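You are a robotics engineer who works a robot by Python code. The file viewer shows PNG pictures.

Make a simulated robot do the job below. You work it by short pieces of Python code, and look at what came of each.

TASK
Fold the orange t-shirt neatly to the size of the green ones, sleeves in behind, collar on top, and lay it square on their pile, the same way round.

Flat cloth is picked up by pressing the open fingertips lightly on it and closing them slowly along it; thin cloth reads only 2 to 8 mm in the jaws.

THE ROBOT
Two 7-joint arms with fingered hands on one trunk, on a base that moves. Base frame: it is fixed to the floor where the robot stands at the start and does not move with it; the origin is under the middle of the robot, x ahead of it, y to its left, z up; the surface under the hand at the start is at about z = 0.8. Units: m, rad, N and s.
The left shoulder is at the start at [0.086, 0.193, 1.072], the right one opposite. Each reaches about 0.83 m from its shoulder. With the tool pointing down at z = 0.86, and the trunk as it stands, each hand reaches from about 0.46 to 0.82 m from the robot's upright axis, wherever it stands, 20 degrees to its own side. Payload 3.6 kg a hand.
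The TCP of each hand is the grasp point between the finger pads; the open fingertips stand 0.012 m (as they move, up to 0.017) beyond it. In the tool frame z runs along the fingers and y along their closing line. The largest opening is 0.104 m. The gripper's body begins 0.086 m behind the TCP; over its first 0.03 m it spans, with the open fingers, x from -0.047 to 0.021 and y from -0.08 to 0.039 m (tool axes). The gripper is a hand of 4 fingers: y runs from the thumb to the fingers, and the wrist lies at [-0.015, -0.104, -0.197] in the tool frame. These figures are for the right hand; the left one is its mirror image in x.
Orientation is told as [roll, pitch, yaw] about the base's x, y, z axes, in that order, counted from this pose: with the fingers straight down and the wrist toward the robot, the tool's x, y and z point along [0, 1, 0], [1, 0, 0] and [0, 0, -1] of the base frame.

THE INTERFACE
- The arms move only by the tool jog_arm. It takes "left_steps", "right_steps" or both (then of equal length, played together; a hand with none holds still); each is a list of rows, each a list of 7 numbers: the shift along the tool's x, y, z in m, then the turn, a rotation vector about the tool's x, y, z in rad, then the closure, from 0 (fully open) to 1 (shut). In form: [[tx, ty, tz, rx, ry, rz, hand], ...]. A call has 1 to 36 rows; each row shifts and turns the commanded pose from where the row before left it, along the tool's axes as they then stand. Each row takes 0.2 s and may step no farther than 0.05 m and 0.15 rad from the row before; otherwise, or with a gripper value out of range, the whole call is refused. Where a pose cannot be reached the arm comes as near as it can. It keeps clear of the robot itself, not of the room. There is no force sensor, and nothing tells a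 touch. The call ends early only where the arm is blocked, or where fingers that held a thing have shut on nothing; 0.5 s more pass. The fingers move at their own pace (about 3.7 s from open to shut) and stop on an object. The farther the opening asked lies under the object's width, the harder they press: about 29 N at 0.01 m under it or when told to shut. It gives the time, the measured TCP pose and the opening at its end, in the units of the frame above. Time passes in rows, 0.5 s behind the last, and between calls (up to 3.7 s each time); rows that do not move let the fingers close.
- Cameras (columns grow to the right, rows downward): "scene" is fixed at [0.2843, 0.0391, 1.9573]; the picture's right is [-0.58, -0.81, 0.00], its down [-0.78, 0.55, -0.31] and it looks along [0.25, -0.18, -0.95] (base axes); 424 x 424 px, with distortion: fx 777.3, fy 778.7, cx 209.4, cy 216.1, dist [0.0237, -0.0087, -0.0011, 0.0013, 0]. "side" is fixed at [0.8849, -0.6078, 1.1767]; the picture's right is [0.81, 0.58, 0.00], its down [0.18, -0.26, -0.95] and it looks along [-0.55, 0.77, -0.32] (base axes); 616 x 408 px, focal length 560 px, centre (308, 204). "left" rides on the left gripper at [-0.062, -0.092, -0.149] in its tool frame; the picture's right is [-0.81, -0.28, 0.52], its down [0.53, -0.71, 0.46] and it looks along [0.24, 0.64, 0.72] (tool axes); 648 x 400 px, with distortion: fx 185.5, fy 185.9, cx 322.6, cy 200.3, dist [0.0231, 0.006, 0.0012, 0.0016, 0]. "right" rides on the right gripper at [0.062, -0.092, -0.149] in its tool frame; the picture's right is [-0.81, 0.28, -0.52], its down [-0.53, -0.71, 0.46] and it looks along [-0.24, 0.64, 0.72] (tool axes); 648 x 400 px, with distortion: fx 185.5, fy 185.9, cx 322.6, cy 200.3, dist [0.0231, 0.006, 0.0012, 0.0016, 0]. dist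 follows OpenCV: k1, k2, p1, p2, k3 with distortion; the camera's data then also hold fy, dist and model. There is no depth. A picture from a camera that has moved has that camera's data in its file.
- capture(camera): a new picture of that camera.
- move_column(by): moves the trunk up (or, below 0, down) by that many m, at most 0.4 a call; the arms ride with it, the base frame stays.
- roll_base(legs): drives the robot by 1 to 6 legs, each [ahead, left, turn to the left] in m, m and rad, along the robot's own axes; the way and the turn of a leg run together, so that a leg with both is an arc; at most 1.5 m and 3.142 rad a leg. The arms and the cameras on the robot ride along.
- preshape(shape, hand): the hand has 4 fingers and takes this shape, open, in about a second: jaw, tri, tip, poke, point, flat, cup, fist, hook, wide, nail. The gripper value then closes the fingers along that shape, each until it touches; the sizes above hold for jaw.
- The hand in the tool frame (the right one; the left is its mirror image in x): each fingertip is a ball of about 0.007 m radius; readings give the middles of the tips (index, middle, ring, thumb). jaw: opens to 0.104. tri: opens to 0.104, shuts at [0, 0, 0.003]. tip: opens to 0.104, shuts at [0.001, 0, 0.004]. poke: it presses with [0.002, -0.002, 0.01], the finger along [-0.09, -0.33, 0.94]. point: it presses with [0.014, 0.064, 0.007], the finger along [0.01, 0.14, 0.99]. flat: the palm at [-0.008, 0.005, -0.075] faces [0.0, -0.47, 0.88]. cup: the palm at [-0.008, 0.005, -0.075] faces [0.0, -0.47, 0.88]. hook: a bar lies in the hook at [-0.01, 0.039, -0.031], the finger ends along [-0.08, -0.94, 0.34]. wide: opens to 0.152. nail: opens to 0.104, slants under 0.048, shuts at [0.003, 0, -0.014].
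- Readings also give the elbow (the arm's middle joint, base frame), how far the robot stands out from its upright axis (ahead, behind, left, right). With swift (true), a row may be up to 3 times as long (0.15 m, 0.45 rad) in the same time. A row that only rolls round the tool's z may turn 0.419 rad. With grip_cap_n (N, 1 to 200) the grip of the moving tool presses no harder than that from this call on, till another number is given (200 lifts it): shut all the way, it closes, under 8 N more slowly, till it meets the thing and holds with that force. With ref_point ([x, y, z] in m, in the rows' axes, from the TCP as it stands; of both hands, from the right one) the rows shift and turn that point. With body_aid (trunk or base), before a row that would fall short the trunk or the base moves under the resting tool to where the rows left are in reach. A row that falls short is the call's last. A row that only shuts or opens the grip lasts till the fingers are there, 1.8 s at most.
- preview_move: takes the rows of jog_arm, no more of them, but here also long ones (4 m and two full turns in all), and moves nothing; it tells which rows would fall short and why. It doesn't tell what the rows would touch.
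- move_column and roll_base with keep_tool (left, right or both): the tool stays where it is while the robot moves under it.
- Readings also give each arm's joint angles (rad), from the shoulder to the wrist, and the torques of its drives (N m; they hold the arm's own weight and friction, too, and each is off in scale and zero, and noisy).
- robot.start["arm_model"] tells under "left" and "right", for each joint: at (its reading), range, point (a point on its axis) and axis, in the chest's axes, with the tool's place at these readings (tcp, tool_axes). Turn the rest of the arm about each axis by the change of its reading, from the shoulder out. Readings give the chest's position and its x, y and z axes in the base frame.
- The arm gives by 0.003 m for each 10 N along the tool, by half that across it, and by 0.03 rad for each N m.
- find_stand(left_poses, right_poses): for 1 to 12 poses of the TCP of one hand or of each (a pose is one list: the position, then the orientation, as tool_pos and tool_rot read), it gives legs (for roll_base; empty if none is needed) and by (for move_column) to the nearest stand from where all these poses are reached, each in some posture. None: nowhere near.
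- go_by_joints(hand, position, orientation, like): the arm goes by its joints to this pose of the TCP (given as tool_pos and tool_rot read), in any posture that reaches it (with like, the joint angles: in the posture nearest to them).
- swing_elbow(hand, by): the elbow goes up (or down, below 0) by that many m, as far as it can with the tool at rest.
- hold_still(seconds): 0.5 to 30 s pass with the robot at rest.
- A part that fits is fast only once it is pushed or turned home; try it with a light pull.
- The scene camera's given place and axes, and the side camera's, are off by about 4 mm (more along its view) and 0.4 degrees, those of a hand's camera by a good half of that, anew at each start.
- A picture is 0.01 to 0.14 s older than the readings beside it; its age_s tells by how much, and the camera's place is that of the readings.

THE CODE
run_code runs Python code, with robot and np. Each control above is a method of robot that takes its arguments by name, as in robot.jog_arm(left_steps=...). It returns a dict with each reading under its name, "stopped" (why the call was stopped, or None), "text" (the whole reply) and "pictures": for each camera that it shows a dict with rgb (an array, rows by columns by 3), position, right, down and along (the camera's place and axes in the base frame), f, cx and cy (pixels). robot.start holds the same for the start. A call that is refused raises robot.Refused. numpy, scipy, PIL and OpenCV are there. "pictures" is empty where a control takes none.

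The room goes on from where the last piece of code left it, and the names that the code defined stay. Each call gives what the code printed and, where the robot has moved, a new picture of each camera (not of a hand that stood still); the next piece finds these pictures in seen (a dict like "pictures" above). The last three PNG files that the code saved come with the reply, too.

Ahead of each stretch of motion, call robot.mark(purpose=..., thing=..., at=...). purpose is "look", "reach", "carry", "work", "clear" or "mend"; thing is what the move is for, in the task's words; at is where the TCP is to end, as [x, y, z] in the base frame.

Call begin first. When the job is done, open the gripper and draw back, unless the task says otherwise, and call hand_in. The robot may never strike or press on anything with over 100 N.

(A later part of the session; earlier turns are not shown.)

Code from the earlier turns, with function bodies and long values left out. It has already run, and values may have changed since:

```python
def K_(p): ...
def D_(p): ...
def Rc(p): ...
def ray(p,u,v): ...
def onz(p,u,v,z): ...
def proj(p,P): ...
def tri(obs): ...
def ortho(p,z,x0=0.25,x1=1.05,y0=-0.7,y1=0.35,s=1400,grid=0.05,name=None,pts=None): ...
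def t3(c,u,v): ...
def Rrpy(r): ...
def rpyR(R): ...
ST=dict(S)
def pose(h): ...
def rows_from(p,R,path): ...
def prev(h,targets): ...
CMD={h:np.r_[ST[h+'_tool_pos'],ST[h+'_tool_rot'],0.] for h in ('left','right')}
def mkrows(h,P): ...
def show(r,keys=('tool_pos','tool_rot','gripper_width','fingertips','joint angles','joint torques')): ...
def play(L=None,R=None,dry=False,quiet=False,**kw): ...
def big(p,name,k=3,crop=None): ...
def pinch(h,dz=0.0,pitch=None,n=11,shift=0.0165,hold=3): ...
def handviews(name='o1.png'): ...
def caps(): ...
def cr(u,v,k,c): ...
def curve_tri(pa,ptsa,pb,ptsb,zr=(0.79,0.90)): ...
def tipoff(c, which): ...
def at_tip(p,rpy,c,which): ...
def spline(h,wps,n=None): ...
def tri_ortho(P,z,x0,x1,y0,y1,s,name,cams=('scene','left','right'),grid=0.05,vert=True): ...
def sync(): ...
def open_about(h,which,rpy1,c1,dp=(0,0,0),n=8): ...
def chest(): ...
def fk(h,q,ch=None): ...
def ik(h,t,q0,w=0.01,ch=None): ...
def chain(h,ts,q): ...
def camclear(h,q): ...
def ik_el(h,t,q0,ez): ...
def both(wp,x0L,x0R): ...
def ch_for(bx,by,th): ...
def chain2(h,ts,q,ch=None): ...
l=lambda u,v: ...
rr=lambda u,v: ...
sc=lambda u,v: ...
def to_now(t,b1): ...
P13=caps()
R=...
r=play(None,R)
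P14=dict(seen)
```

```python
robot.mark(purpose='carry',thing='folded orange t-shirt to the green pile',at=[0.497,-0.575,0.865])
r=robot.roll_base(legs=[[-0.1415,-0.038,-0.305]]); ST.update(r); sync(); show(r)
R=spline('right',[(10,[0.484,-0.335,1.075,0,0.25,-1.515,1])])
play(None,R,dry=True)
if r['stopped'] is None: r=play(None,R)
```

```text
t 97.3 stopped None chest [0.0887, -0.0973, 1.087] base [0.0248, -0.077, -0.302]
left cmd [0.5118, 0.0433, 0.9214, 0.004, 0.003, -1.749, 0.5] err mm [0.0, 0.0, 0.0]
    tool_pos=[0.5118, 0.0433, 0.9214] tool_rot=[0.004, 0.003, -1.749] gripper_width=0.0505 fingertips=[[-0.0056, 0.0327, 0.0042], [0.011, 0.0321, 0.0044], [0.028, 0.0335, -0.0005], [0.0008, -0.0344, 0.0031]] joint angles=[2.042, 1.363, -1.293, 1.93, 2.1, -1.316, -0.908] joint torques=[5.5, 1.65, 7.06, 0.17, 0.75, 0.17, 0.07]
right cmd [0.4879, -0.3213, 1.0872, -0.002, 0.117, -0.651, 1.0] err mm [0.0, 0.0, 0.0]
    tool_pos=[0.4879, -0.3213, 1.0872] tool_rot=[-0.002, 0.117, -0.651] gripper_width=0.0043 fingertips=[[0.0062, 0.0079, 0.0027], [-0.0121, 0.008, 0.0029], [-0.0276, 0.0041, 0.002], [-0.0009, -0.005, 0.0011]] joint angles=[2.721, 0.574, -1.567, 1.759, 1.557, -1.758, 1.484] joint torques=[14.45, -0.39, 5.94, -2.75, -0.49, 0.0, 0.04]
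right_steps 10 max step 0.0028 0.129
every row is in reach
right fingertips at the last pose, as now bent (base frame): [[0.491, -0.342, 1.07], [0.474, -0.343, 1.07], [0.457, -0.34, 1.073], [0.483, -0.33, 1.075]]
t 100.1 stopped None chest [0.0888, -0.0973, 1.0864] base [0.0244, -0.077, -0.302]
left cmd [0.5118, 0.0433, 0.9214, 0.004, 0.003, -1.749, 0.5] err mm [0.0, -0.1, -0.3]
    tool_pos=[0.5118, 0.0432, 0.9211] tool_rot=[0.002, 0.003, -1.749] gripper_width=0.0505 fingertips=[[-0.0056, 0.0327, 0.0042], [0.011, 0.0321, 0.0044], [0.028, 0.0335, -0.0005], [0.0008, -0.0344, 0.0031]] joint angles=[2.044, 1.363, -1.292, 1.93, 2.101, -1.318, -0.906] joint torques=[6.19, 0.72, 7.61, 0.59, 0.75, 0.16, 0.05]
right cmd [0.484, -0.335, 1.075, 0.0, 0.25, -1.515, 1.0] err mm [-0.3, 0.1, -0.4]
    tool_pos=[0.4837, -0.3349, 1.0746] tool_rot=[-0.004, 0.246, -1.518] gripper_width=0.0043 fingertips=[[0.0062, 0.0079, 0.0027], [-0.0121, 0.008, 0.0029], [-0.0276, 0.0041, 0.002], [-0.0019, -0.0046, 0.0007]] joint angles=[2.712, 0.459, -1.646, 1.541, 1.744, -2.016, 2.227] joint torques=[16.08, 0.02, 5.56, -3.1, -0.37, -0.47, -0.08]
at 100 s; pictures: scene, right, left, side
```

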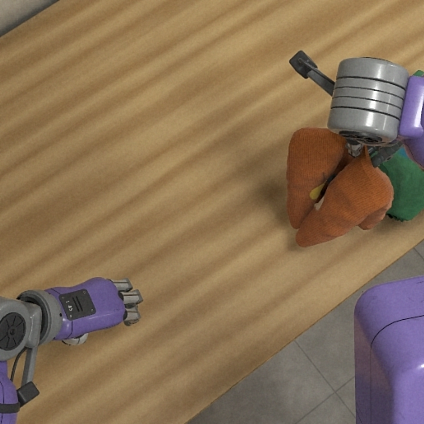

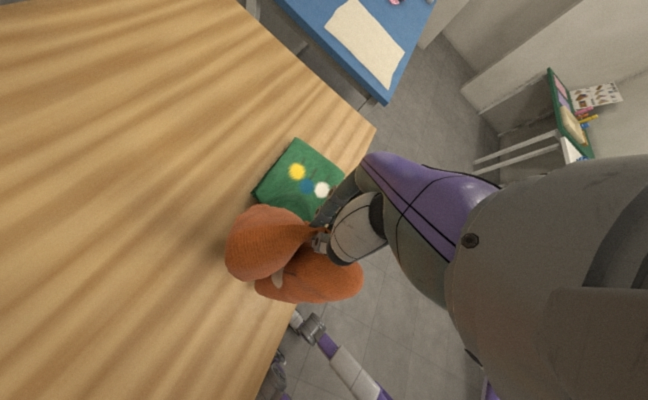

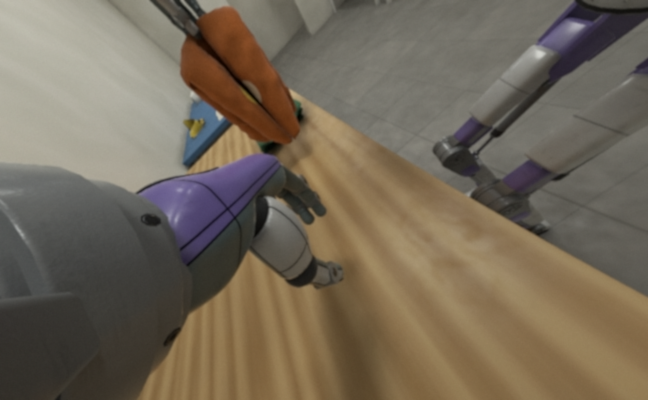

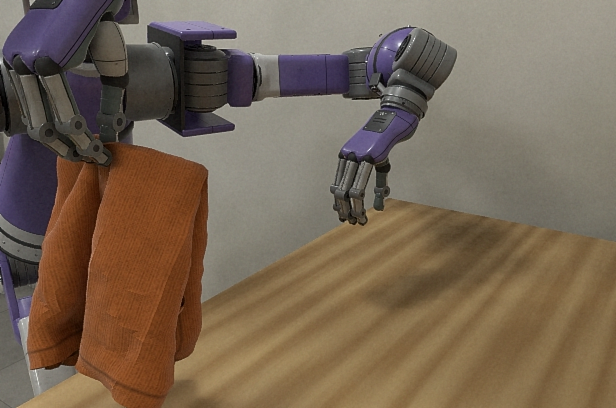

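```python
P15=dict(seen)
big(P15['side'],'m1.png',4,(0,120,260,408));big(P15['left'],'m2.png',7,(160,0,330,170));big(P15['scene'],'m3.png',8,(270,110,424,260))
```

```text
at 100 s; pictures: m1.png, m2.png, m3.png
```

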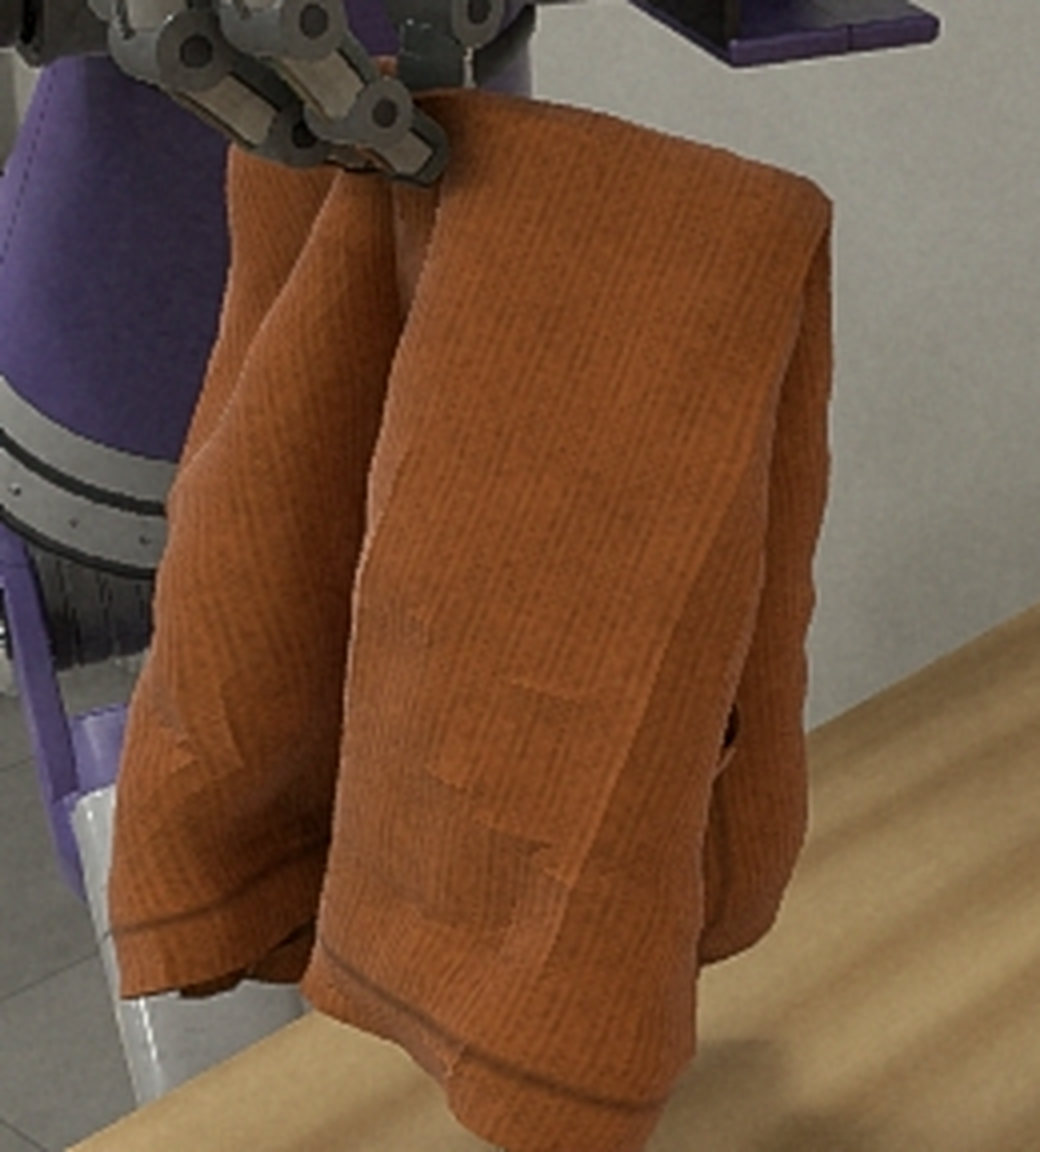

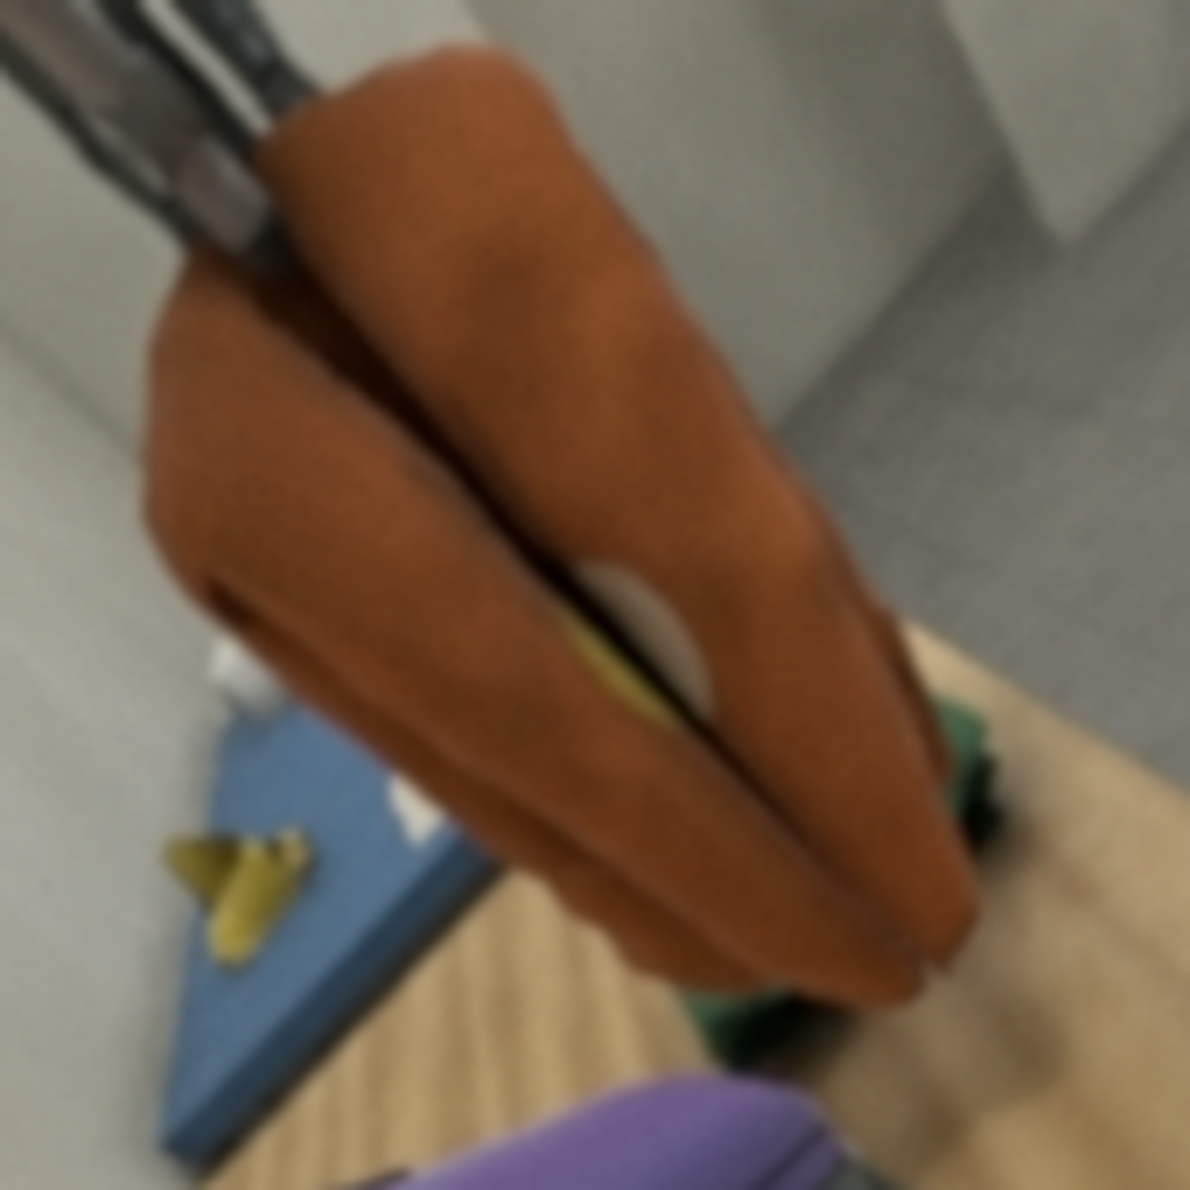

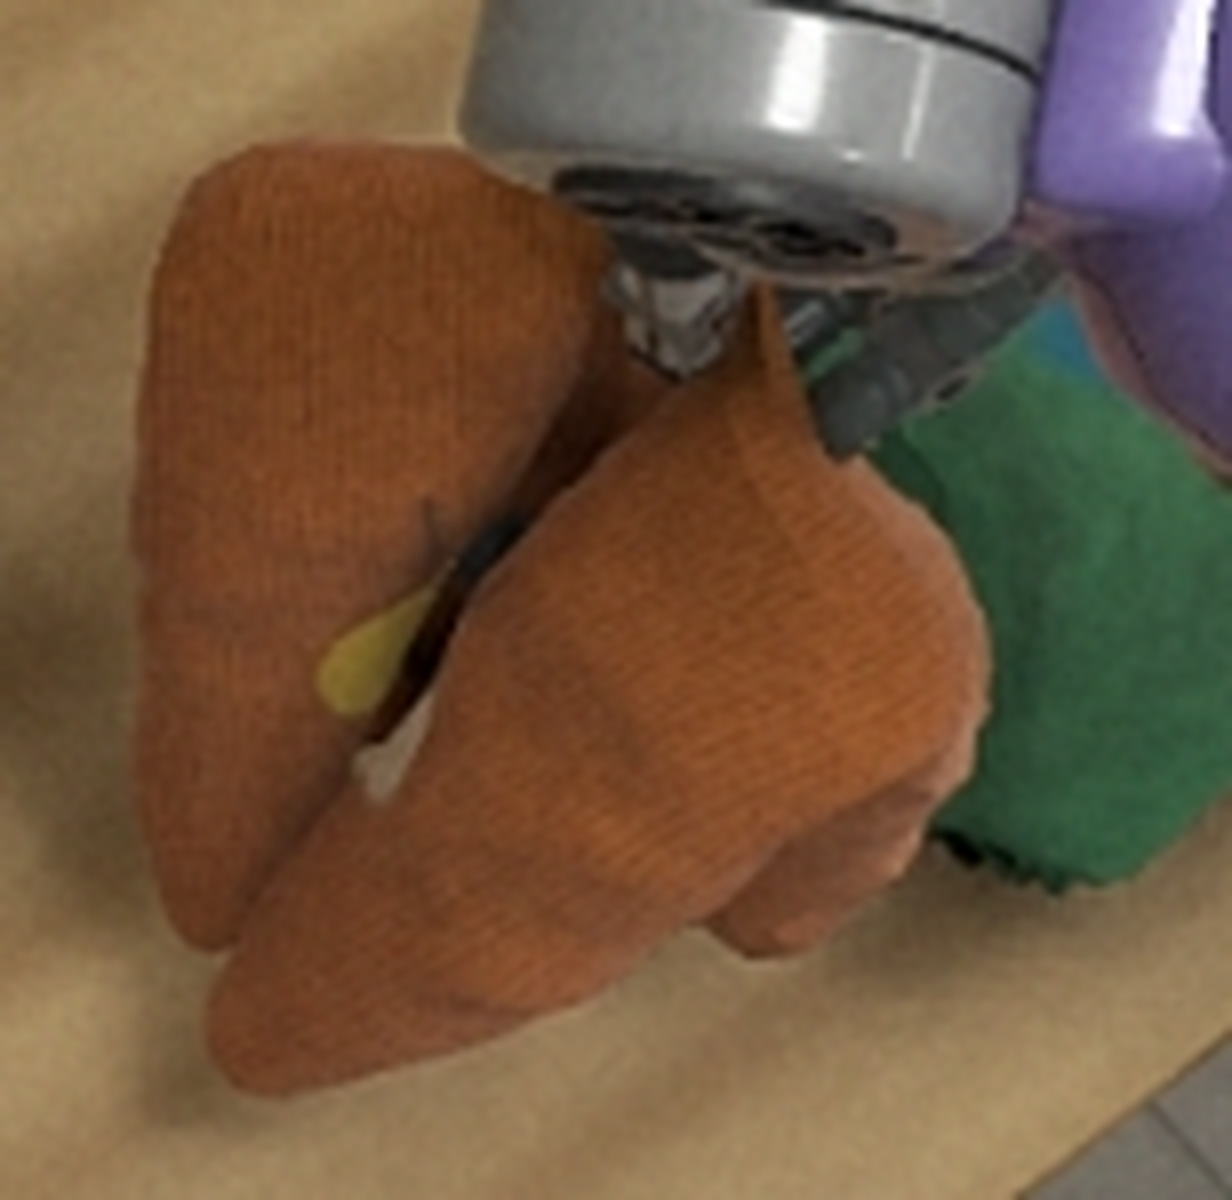

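```python
l=lambda u,v:(P15['left'],*cr(u,v,7,(160,0))); sd=lambda u,v:(P15['side'],*cr(u,v,4,(0,120))); sc=lambda u,v:(P15['scene'],*cr(u,v,8,(270,110)))
for n,o in dict(shfar=[l(905,1000),sc(205,945),sd(745,945)],shnear=[l(960,935),sc(255,1085)],hemnear=[sc(780,955),sd(125,995)],hemfar=[l(650,970),sd(600,1160)],foldfar=[l(190,590),sd(830,215)]).items():
    X,e=tri(o); print(n,X.round(4),e)
```

```text
shfar [ 0.4905 -0.2705  0.8474] [0.0067, 0.0075, 0.0054]
shnear [ 0.4618 -0.2495  0.8671] [0.0037, 0.0037]
hemnear [ 0.4121 -0.3692  0.8518] [0.024, 0.024]
hemfar [ 0.5634 -0.3782  0.8788] [0.0, 0.0]
foldfar [ 0.5489 -0.2848  1.0488] [0.003, 0.003]
at 100 s; pictures: none, as the robot has not moved
```

```python
R=spline('right',[(4,[0.486,-0.358,1.042,0,0.28,-1.515,1]),(8,[0.489,-0.43,1.017,0,0.4,-1.515,1]),(13,[0.493,-0.515,0.962,0,0.55,-1.515,1])])
play(None,R,dry=True)
r=play(None,R)
```

```text
right_steps 13 max step 0.0266 0.04
every row is in reach
right fingertips at the last pose, as now bent (base frame): [[0.499, -0.52, 0.955], [0.482, -0.521, 0.955], [0.465, -0.519, 0.959], [0.491, -0.51, 0.963]]
t 104.1 stopped None chest [0.0885, -0.0973, 1.0875] base [0.0244, -0.077, -0.302]
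left cmd [0.5118, 0.0433, 0.9214, 0.004, 0.003, -1.749, 0.5] err mm [-0.1, -0.1, -0.2]
    tool_pos=[0.5117, 0.0432, 0.9212] tool_rot=[0.002, 0.003, -1.749] gripper_width=0.0505 fingertips=[[-0.0056, 0.0327, 0.0042], [0.011, 0.0321, 0.0044], [0.028, 0.0335, -0.0005], [0.0008, -0.0344, 0.0031]] joint angles=[2.042, 1.363, -1.293, 1.93, 2.1, -1.316, -0.909] joint torques=[6.09, 0.61, 7.59, 0.42, 0.75, 0.18, 0.14]
right cmd [0.493, -0.515, 0.962, 0.0, 0.55, -1.515, 1.0] err mm [-0.9, -0.4, -0.8]
    tool_pos=[0.4921, -0.5154, 0.9612] tool_rot=[0.005, 0.546, -1.511] gripper_width=0.0043 fingertips=[[0.0062, 0.0079, 0.0027], [-0.0121, 0.008, 0.0029], [-0.0276, 0.0041, 0.002], [-0.0019, -0.0046, 0.0007]] joint angles=[2.461, 0.852, -1.698, 1.349, 1.639, -1.717, 1.696] joint torques=[16.56, -1.36, 6.24, -0.34, -0.2, -0.12, 0.07]
at 104 s; pictures: scene, right, side
```

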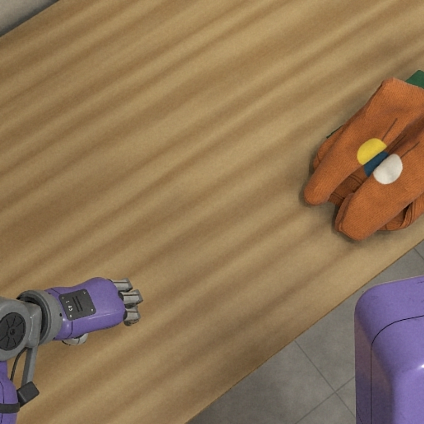

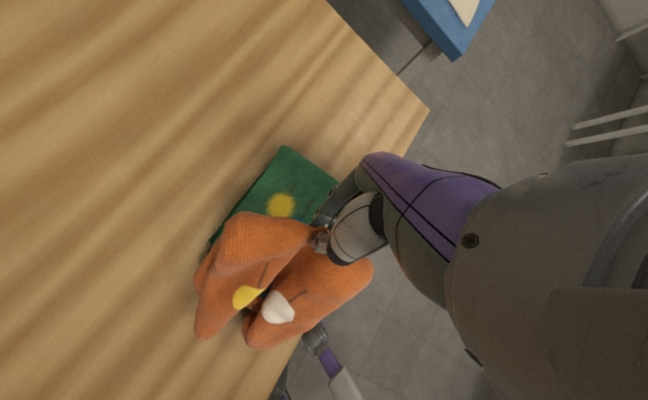

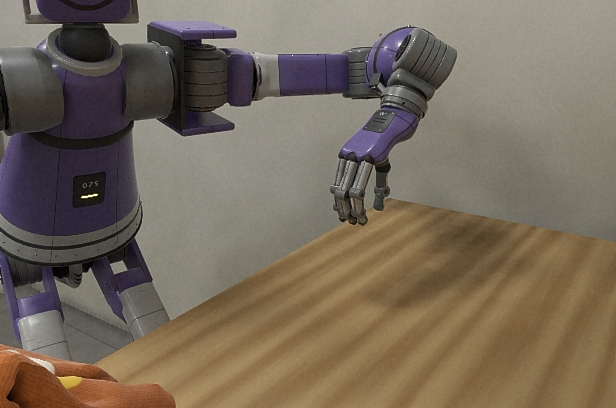

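```python
P16=dict(seen); P16['left']=robot.capture(camera='left')['pictures']['left']
big(P16['right'],'m1.png',5,(170,130,400,370));big(P16['left'],'m2.png',8,(200,50,340,180));big(P16['scene'],'m3.png',7,(280,55,424,260))
```

```text
at 104 s; pictures: m1.png, m2.png, m3.png
```

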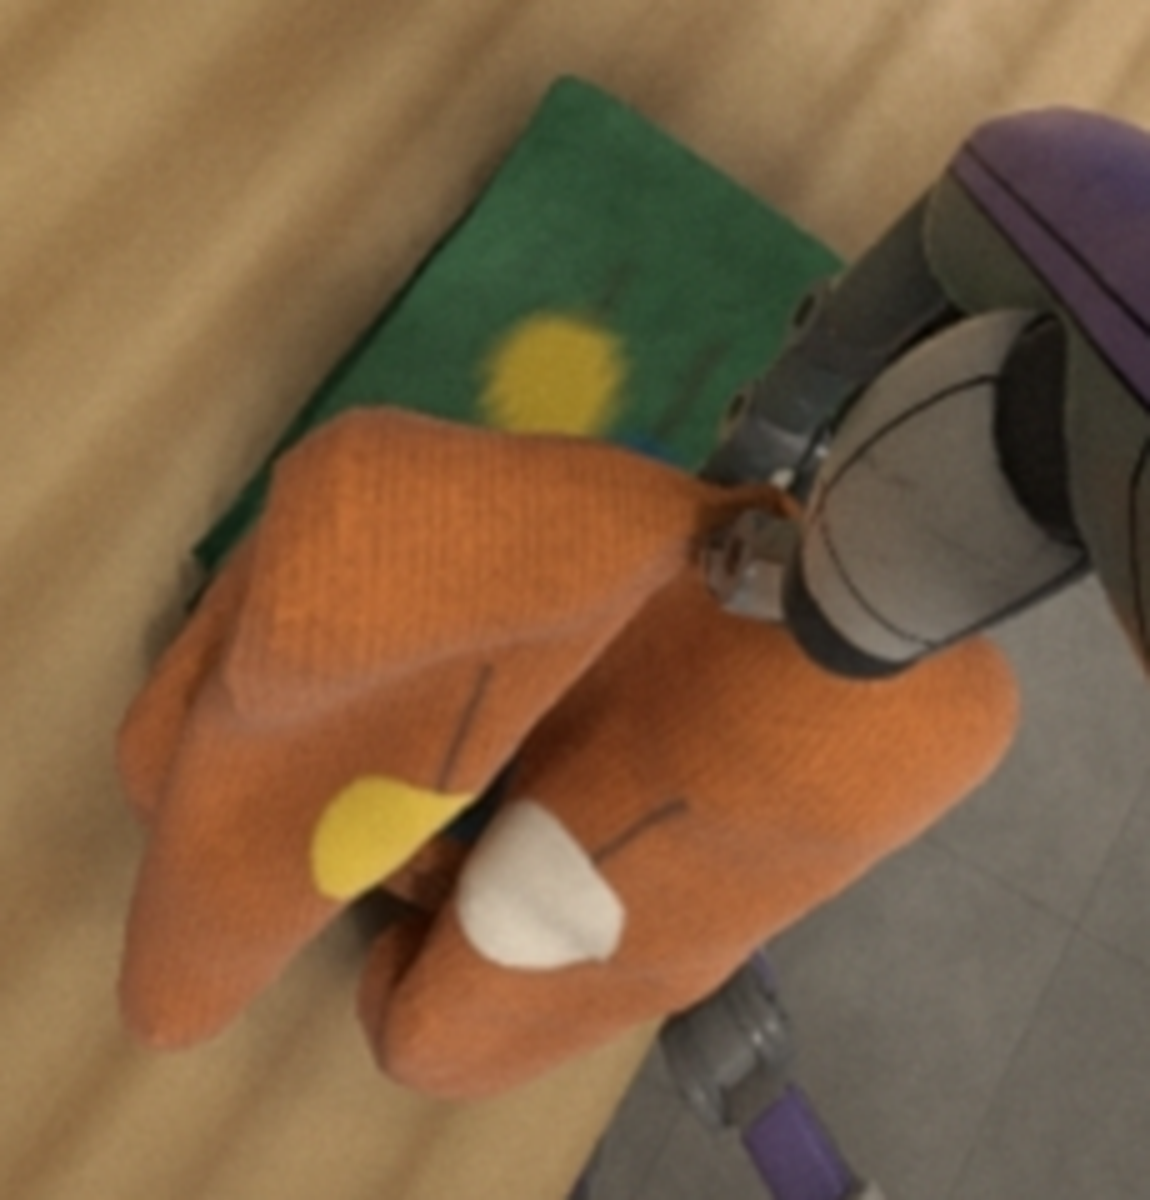

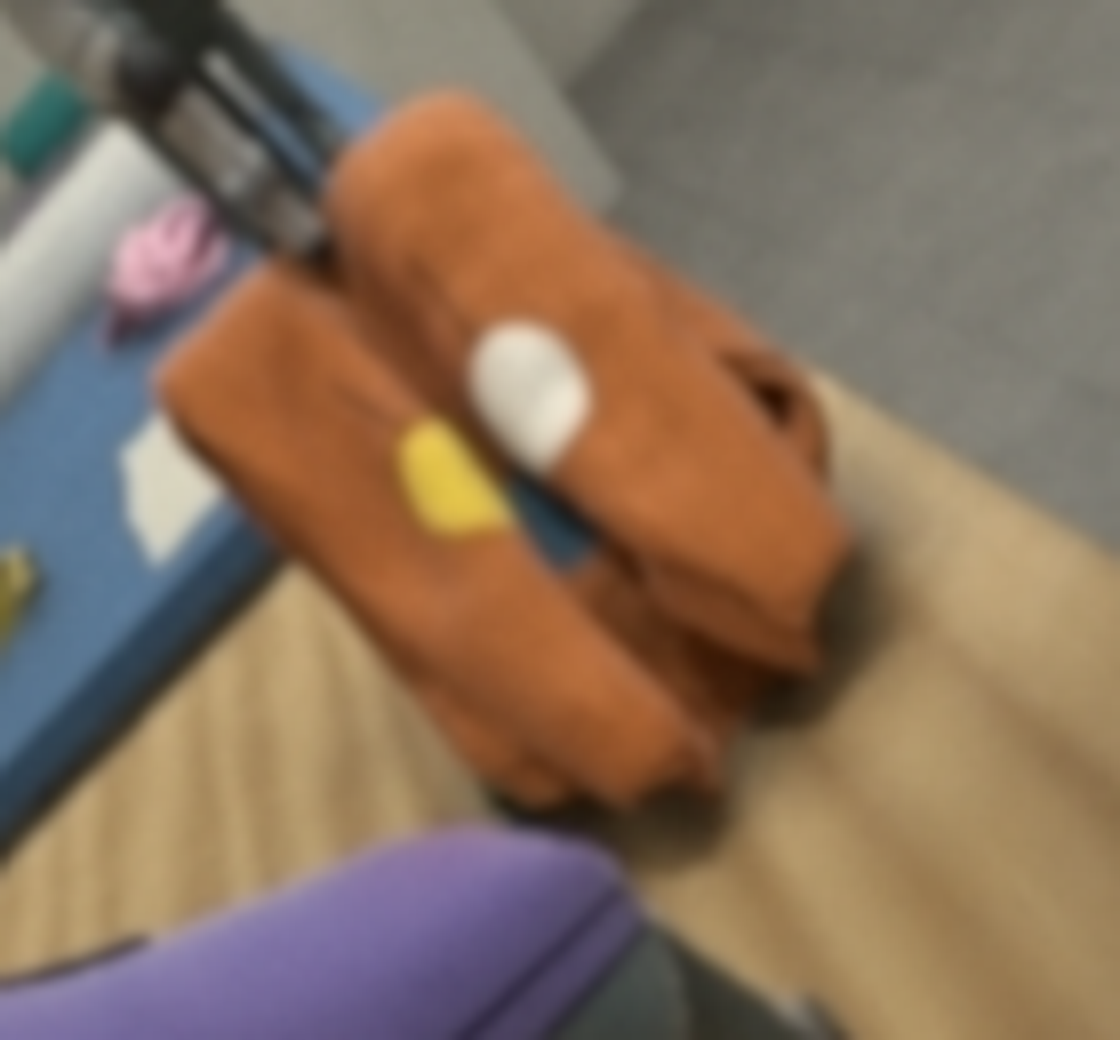

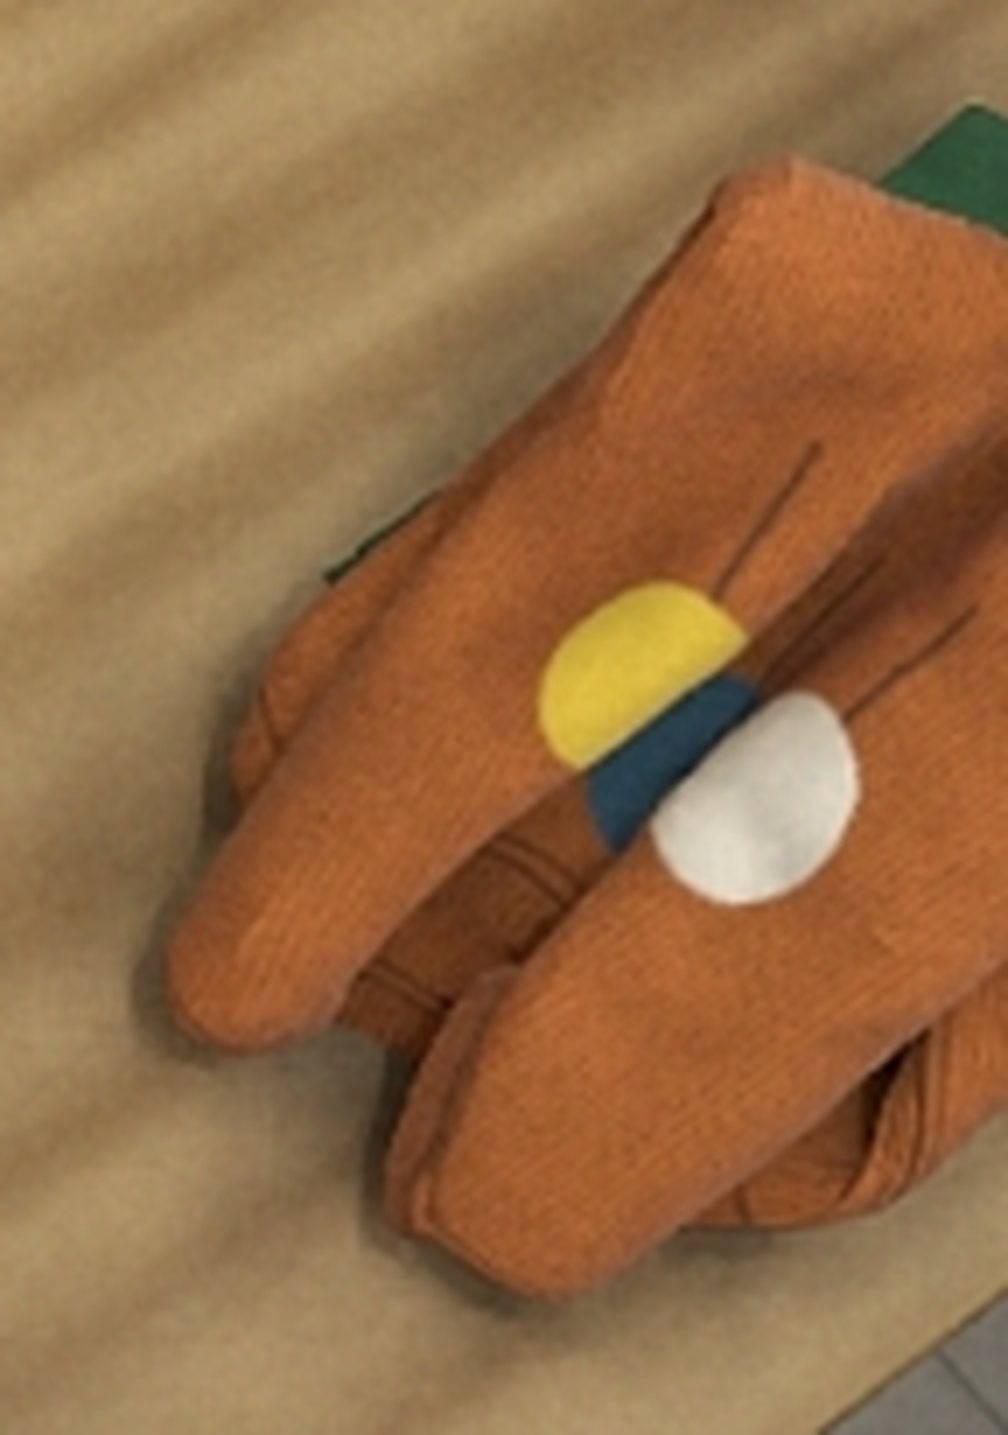

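```python
R=spline('right',[(5,[0.496,-0.563,0.92,0,0.66,-1.515,1]),(10,[0.498,-0.587,0.876,0,0.75,-1.515,1])])
play(None,R,dry=True)
r=play(None,R)
```

```text
right_steps 10 max step 0.0167 0.029
every row is in reach
right fingertips at the last pose, as now bent (base frame): [[0.504, -0.591, 0.868], [0.487, -0.591, 0.868], [0.47, -0.591, 0.872], [0.496, -0.583, 0.878]]
t 106.5 stopped None chest [0.0886, -0.0973, 1.0875] base [0.0244, -0.077, -0.302]
left cmd [0.5118, 0.0433, 0.9214, 0.004, 0.003, -1.749, 0.5] err mm [0.0, -0.1, -0.3]
    tool_pos=[0.5118, 0.0432, 0.9211] tool_rot=[0.002, 0.003, -1.749] gripper_width=0.0505 fingertips=[[-0.0056, 0.0327, 0.0042], [0.011, 0.0321, 0.0044], [0.028, 0.0335, -0.0005], [0.0008, -0.0344, 0.0031]] joint angles=[2.042, 1.363, -1.293, 1.93, 2.1, -1.316, -0.909] joint torques=[6.24, 0.58, 7.08, 0.23, 0.75, 0.11, 0.08]
right cmd [0.498, -0.587, 0.876, 0.0, 0.75, -1.515, 1.0] err mm [-0.3, -0.2, -0.9]
    tool_pos=[0.4977, -0.5872, 0.8751] tool_rot=[-0.002, 0.745, -1.515] gripper_width=0.0043 fingertips=[[0.0062, 0.0079, 0.0027], [-0.0121, 0.008, 0.0029], [-0.0276, 0.0041, 0.002], [-0.0019, -0.0046, 0.0007]] joint angles=[2.224, 0.81, -1.646, 0.888, 1.717, -1.602, 1.293] joint torques=[17.51, 0.09, 4.8, 0.22, -0.03, 0.03, 0.03]
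at 107 s; pictures: scene, right, side
```

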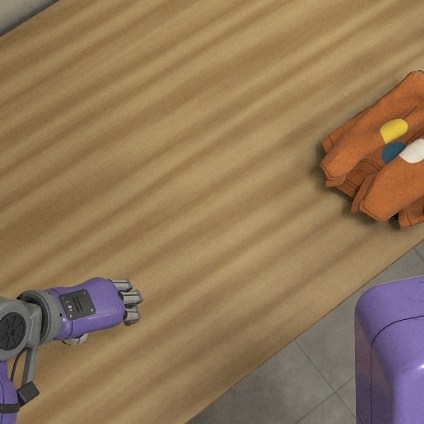

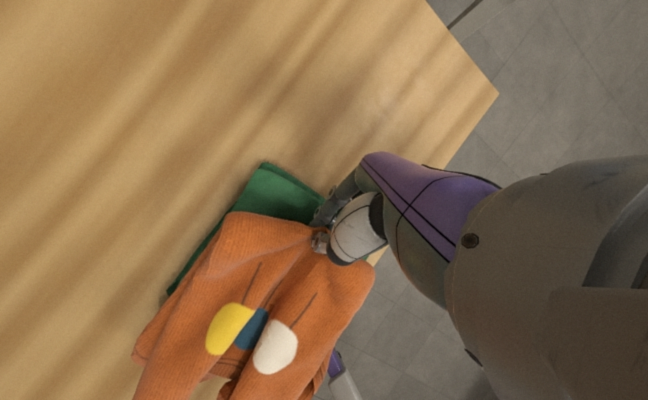

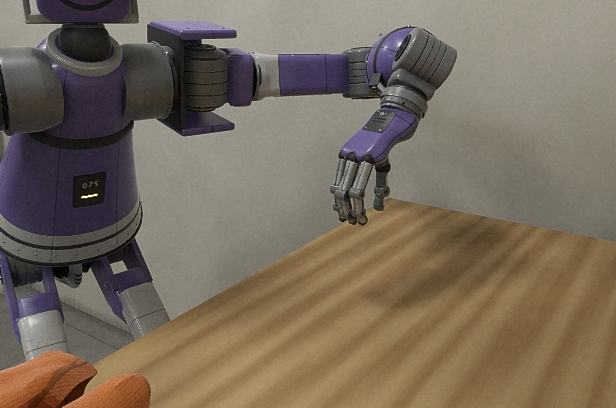

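```python
P17=dict(seen); P17['left']=robot.capture(camera='left')['pictures']['left']
big(P17['right'],'m1.png',5,(150,140,420,400));big(P17['scene'],'m3.png',7,(290,55,424,250))
tri_ortho(P17,0.86,0.36,0.62,-0.66,-0.32,2200,'m2.png',cams=('scene','right','left'),grid=0.02,vert=False)
```

```text
at 107 s; pictures: m1.png, m3.png
```

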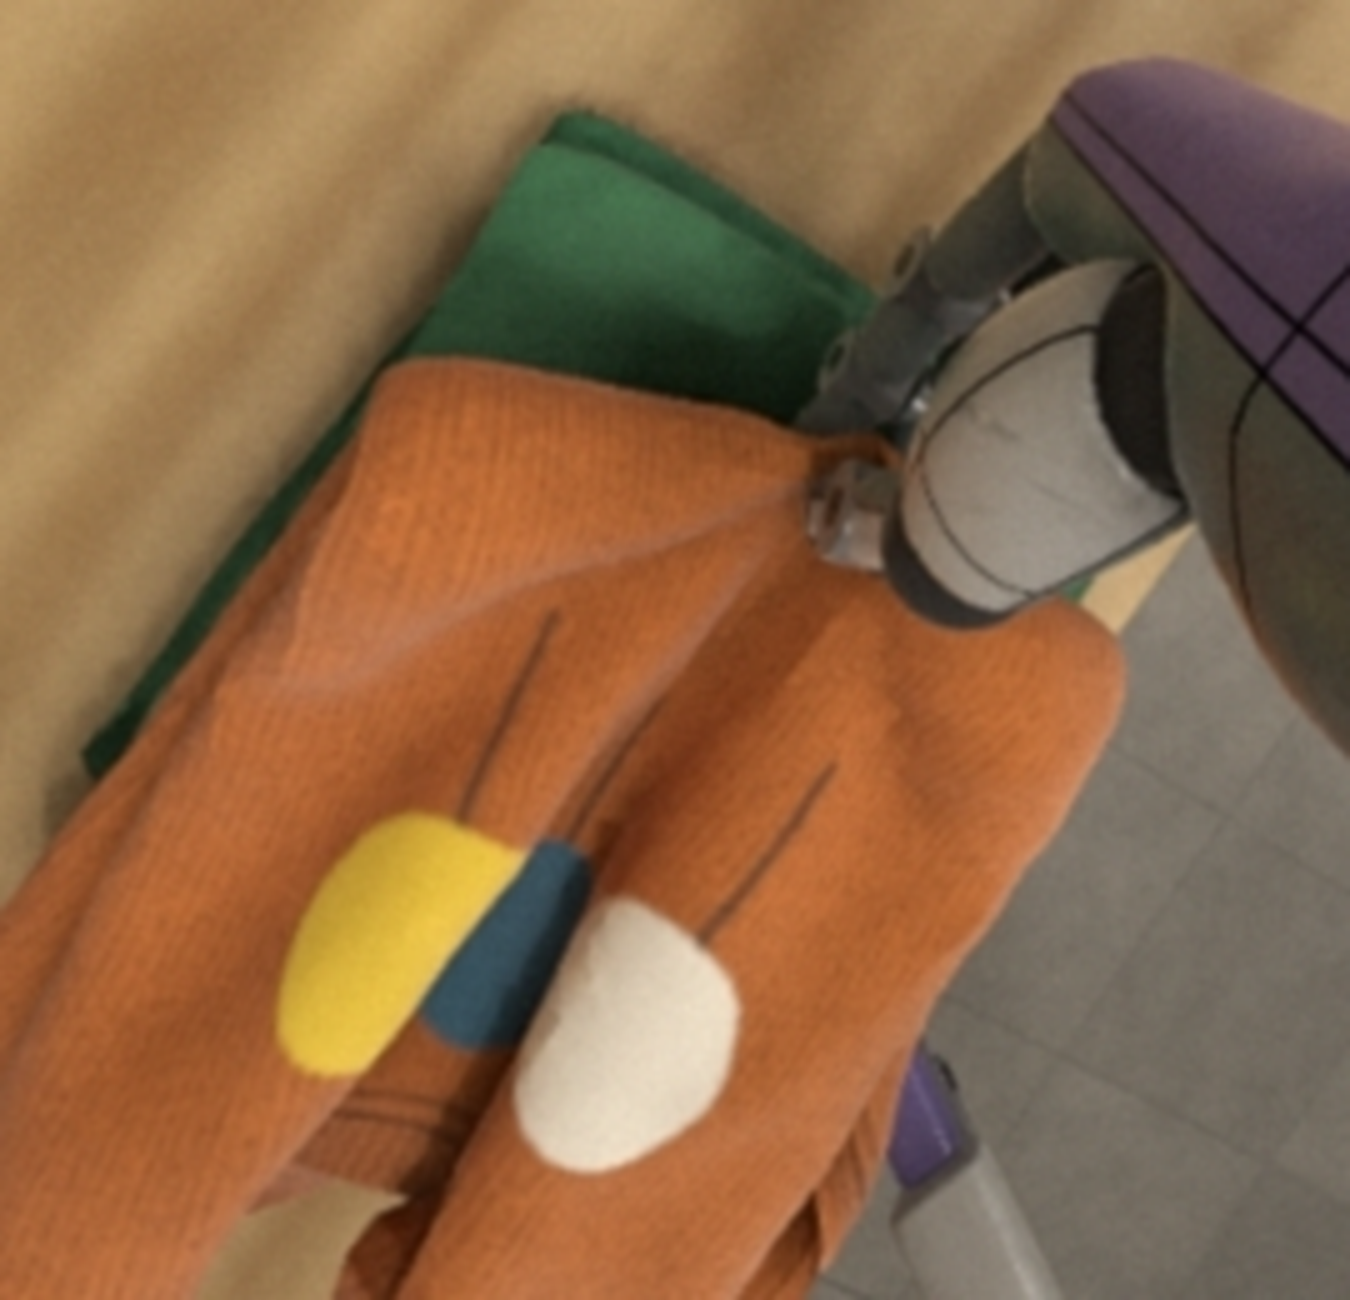

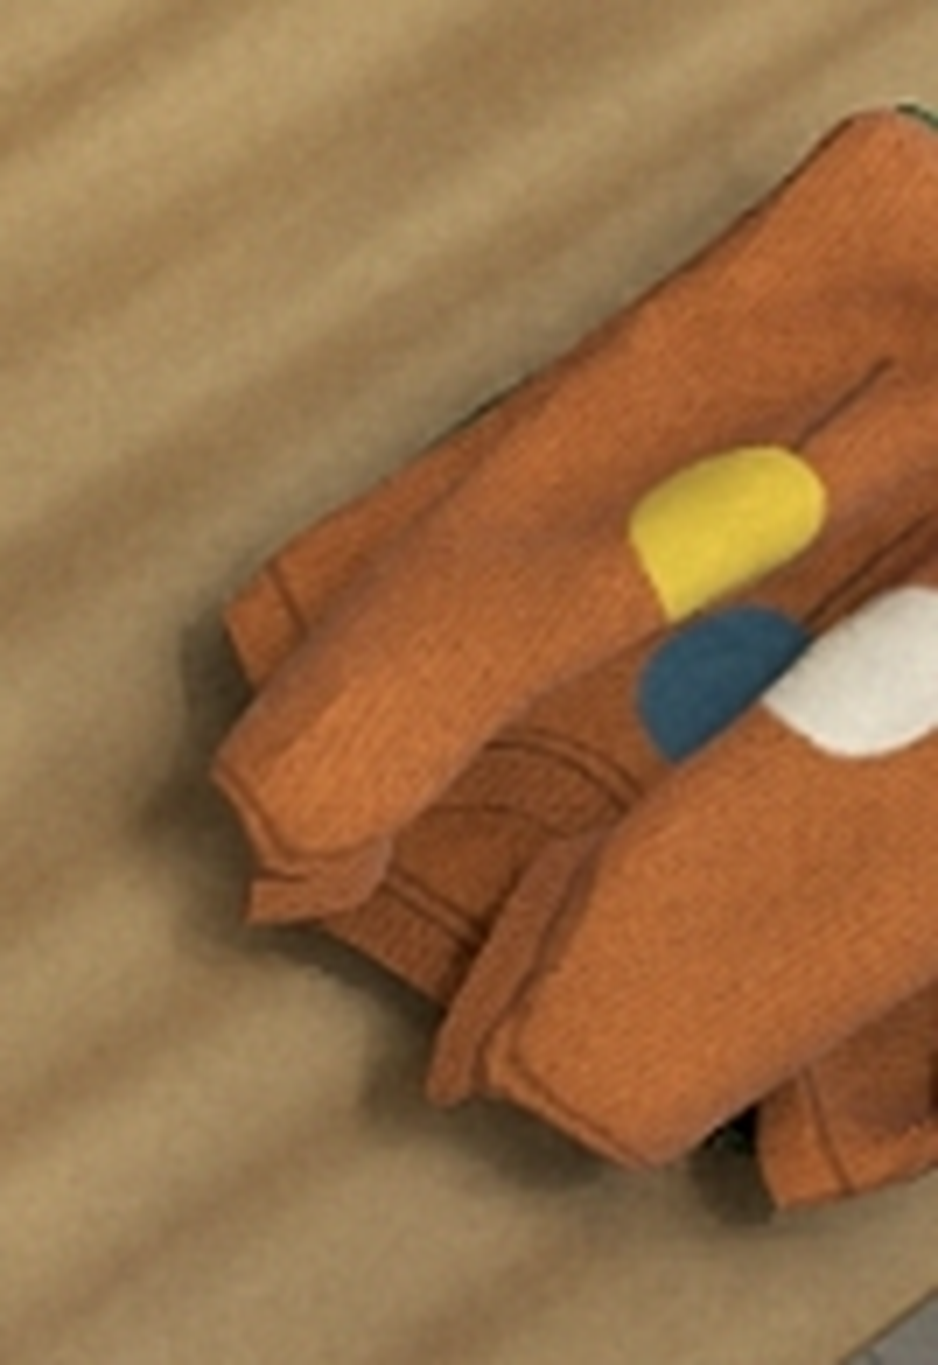

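```python
tri_ortho(P17,0.86,0.36,0.62,-0.66,-0.32,2200,'n1.png',cams=('scene','right'),grid=0.02,vert=False)
big(P17['left'],'n2.png',9,(220,60,340,175)); big(P17['side'],'n3.png',6,(0,320,200,408))
```

```text
at 107 s; pictures: n1.png, n2.png, n3.png
```

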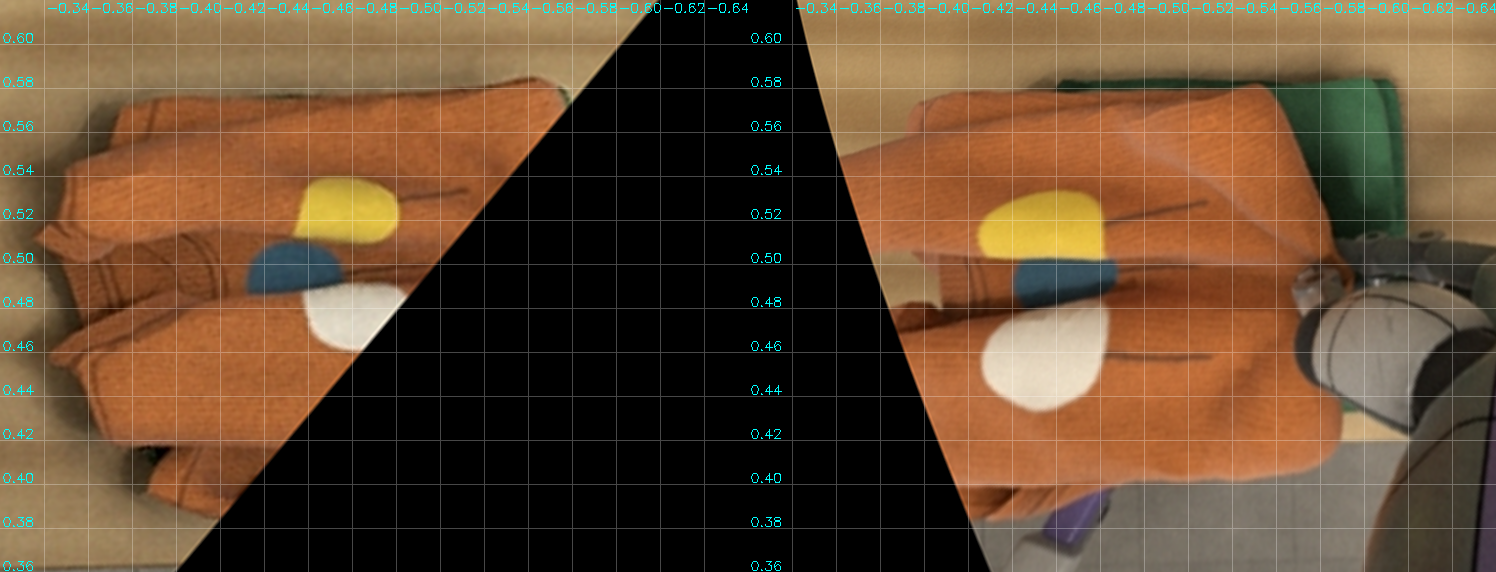

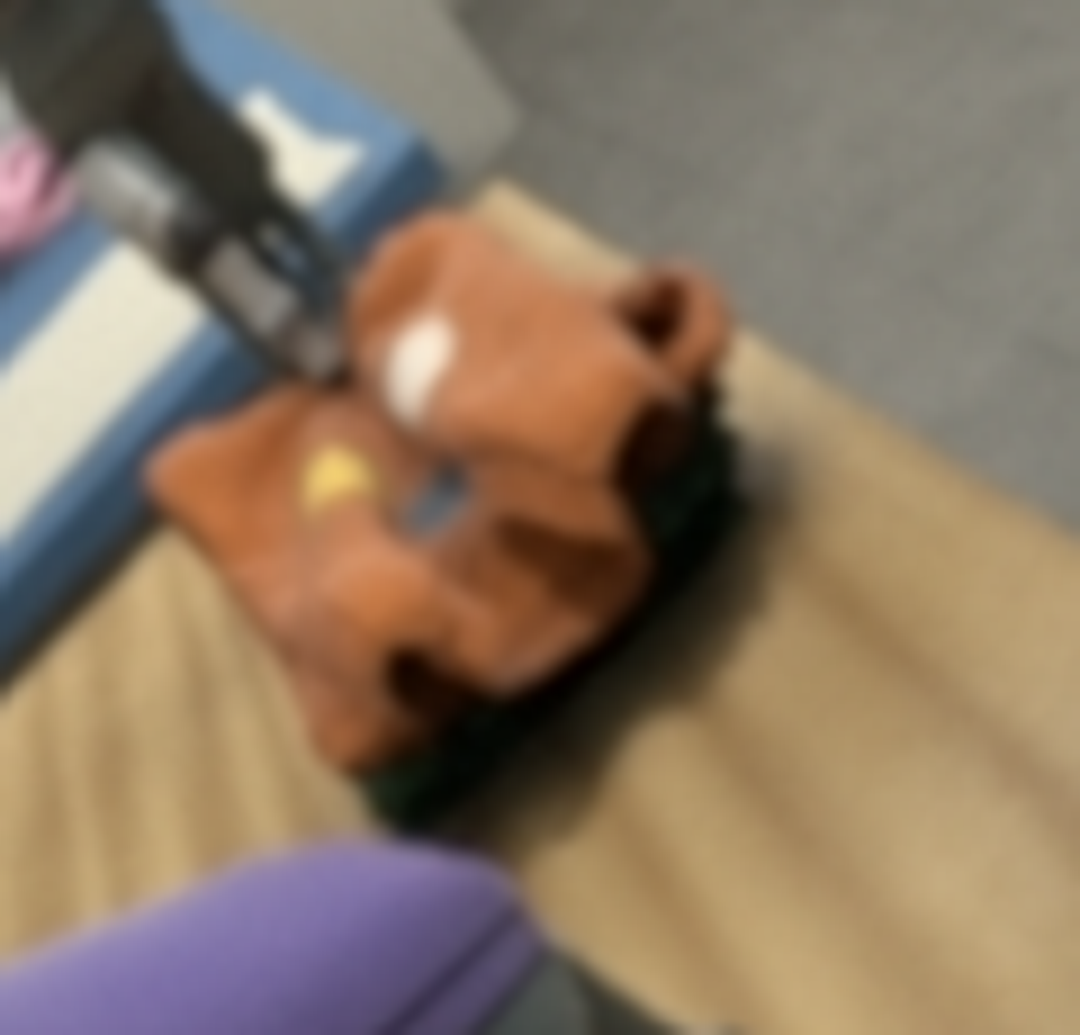

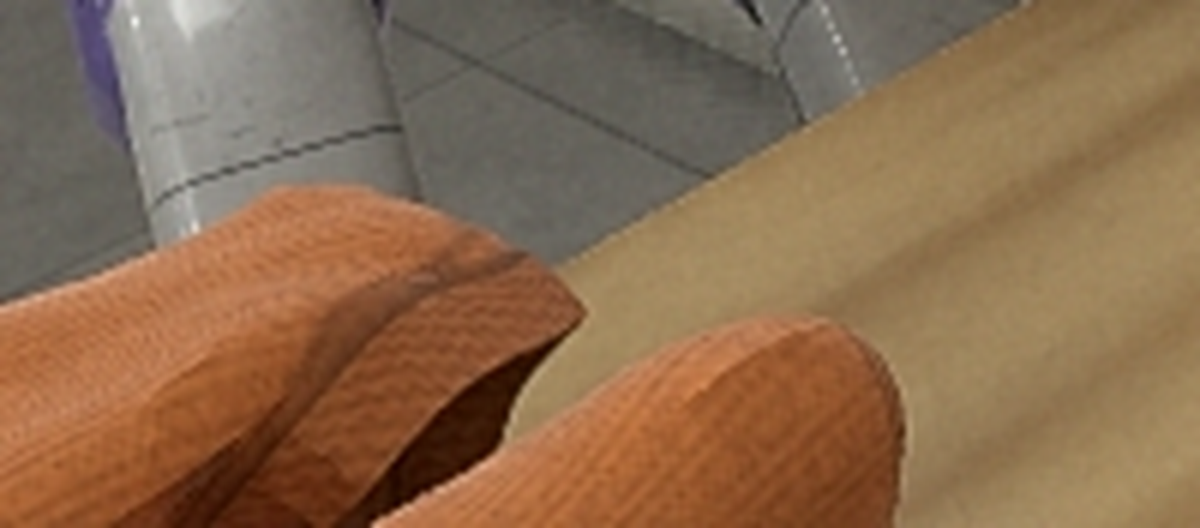

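```python
P18=caps()
big(P18['scene'],'a1.png',3)
big(P18['left'],'a2.png',3,(160,100,520,340))
big(P18['right'],'a3.png',3,(130,60,520,340))
```

```text
at 107 s; pictures: a1.png, a2.png, a3.png
```

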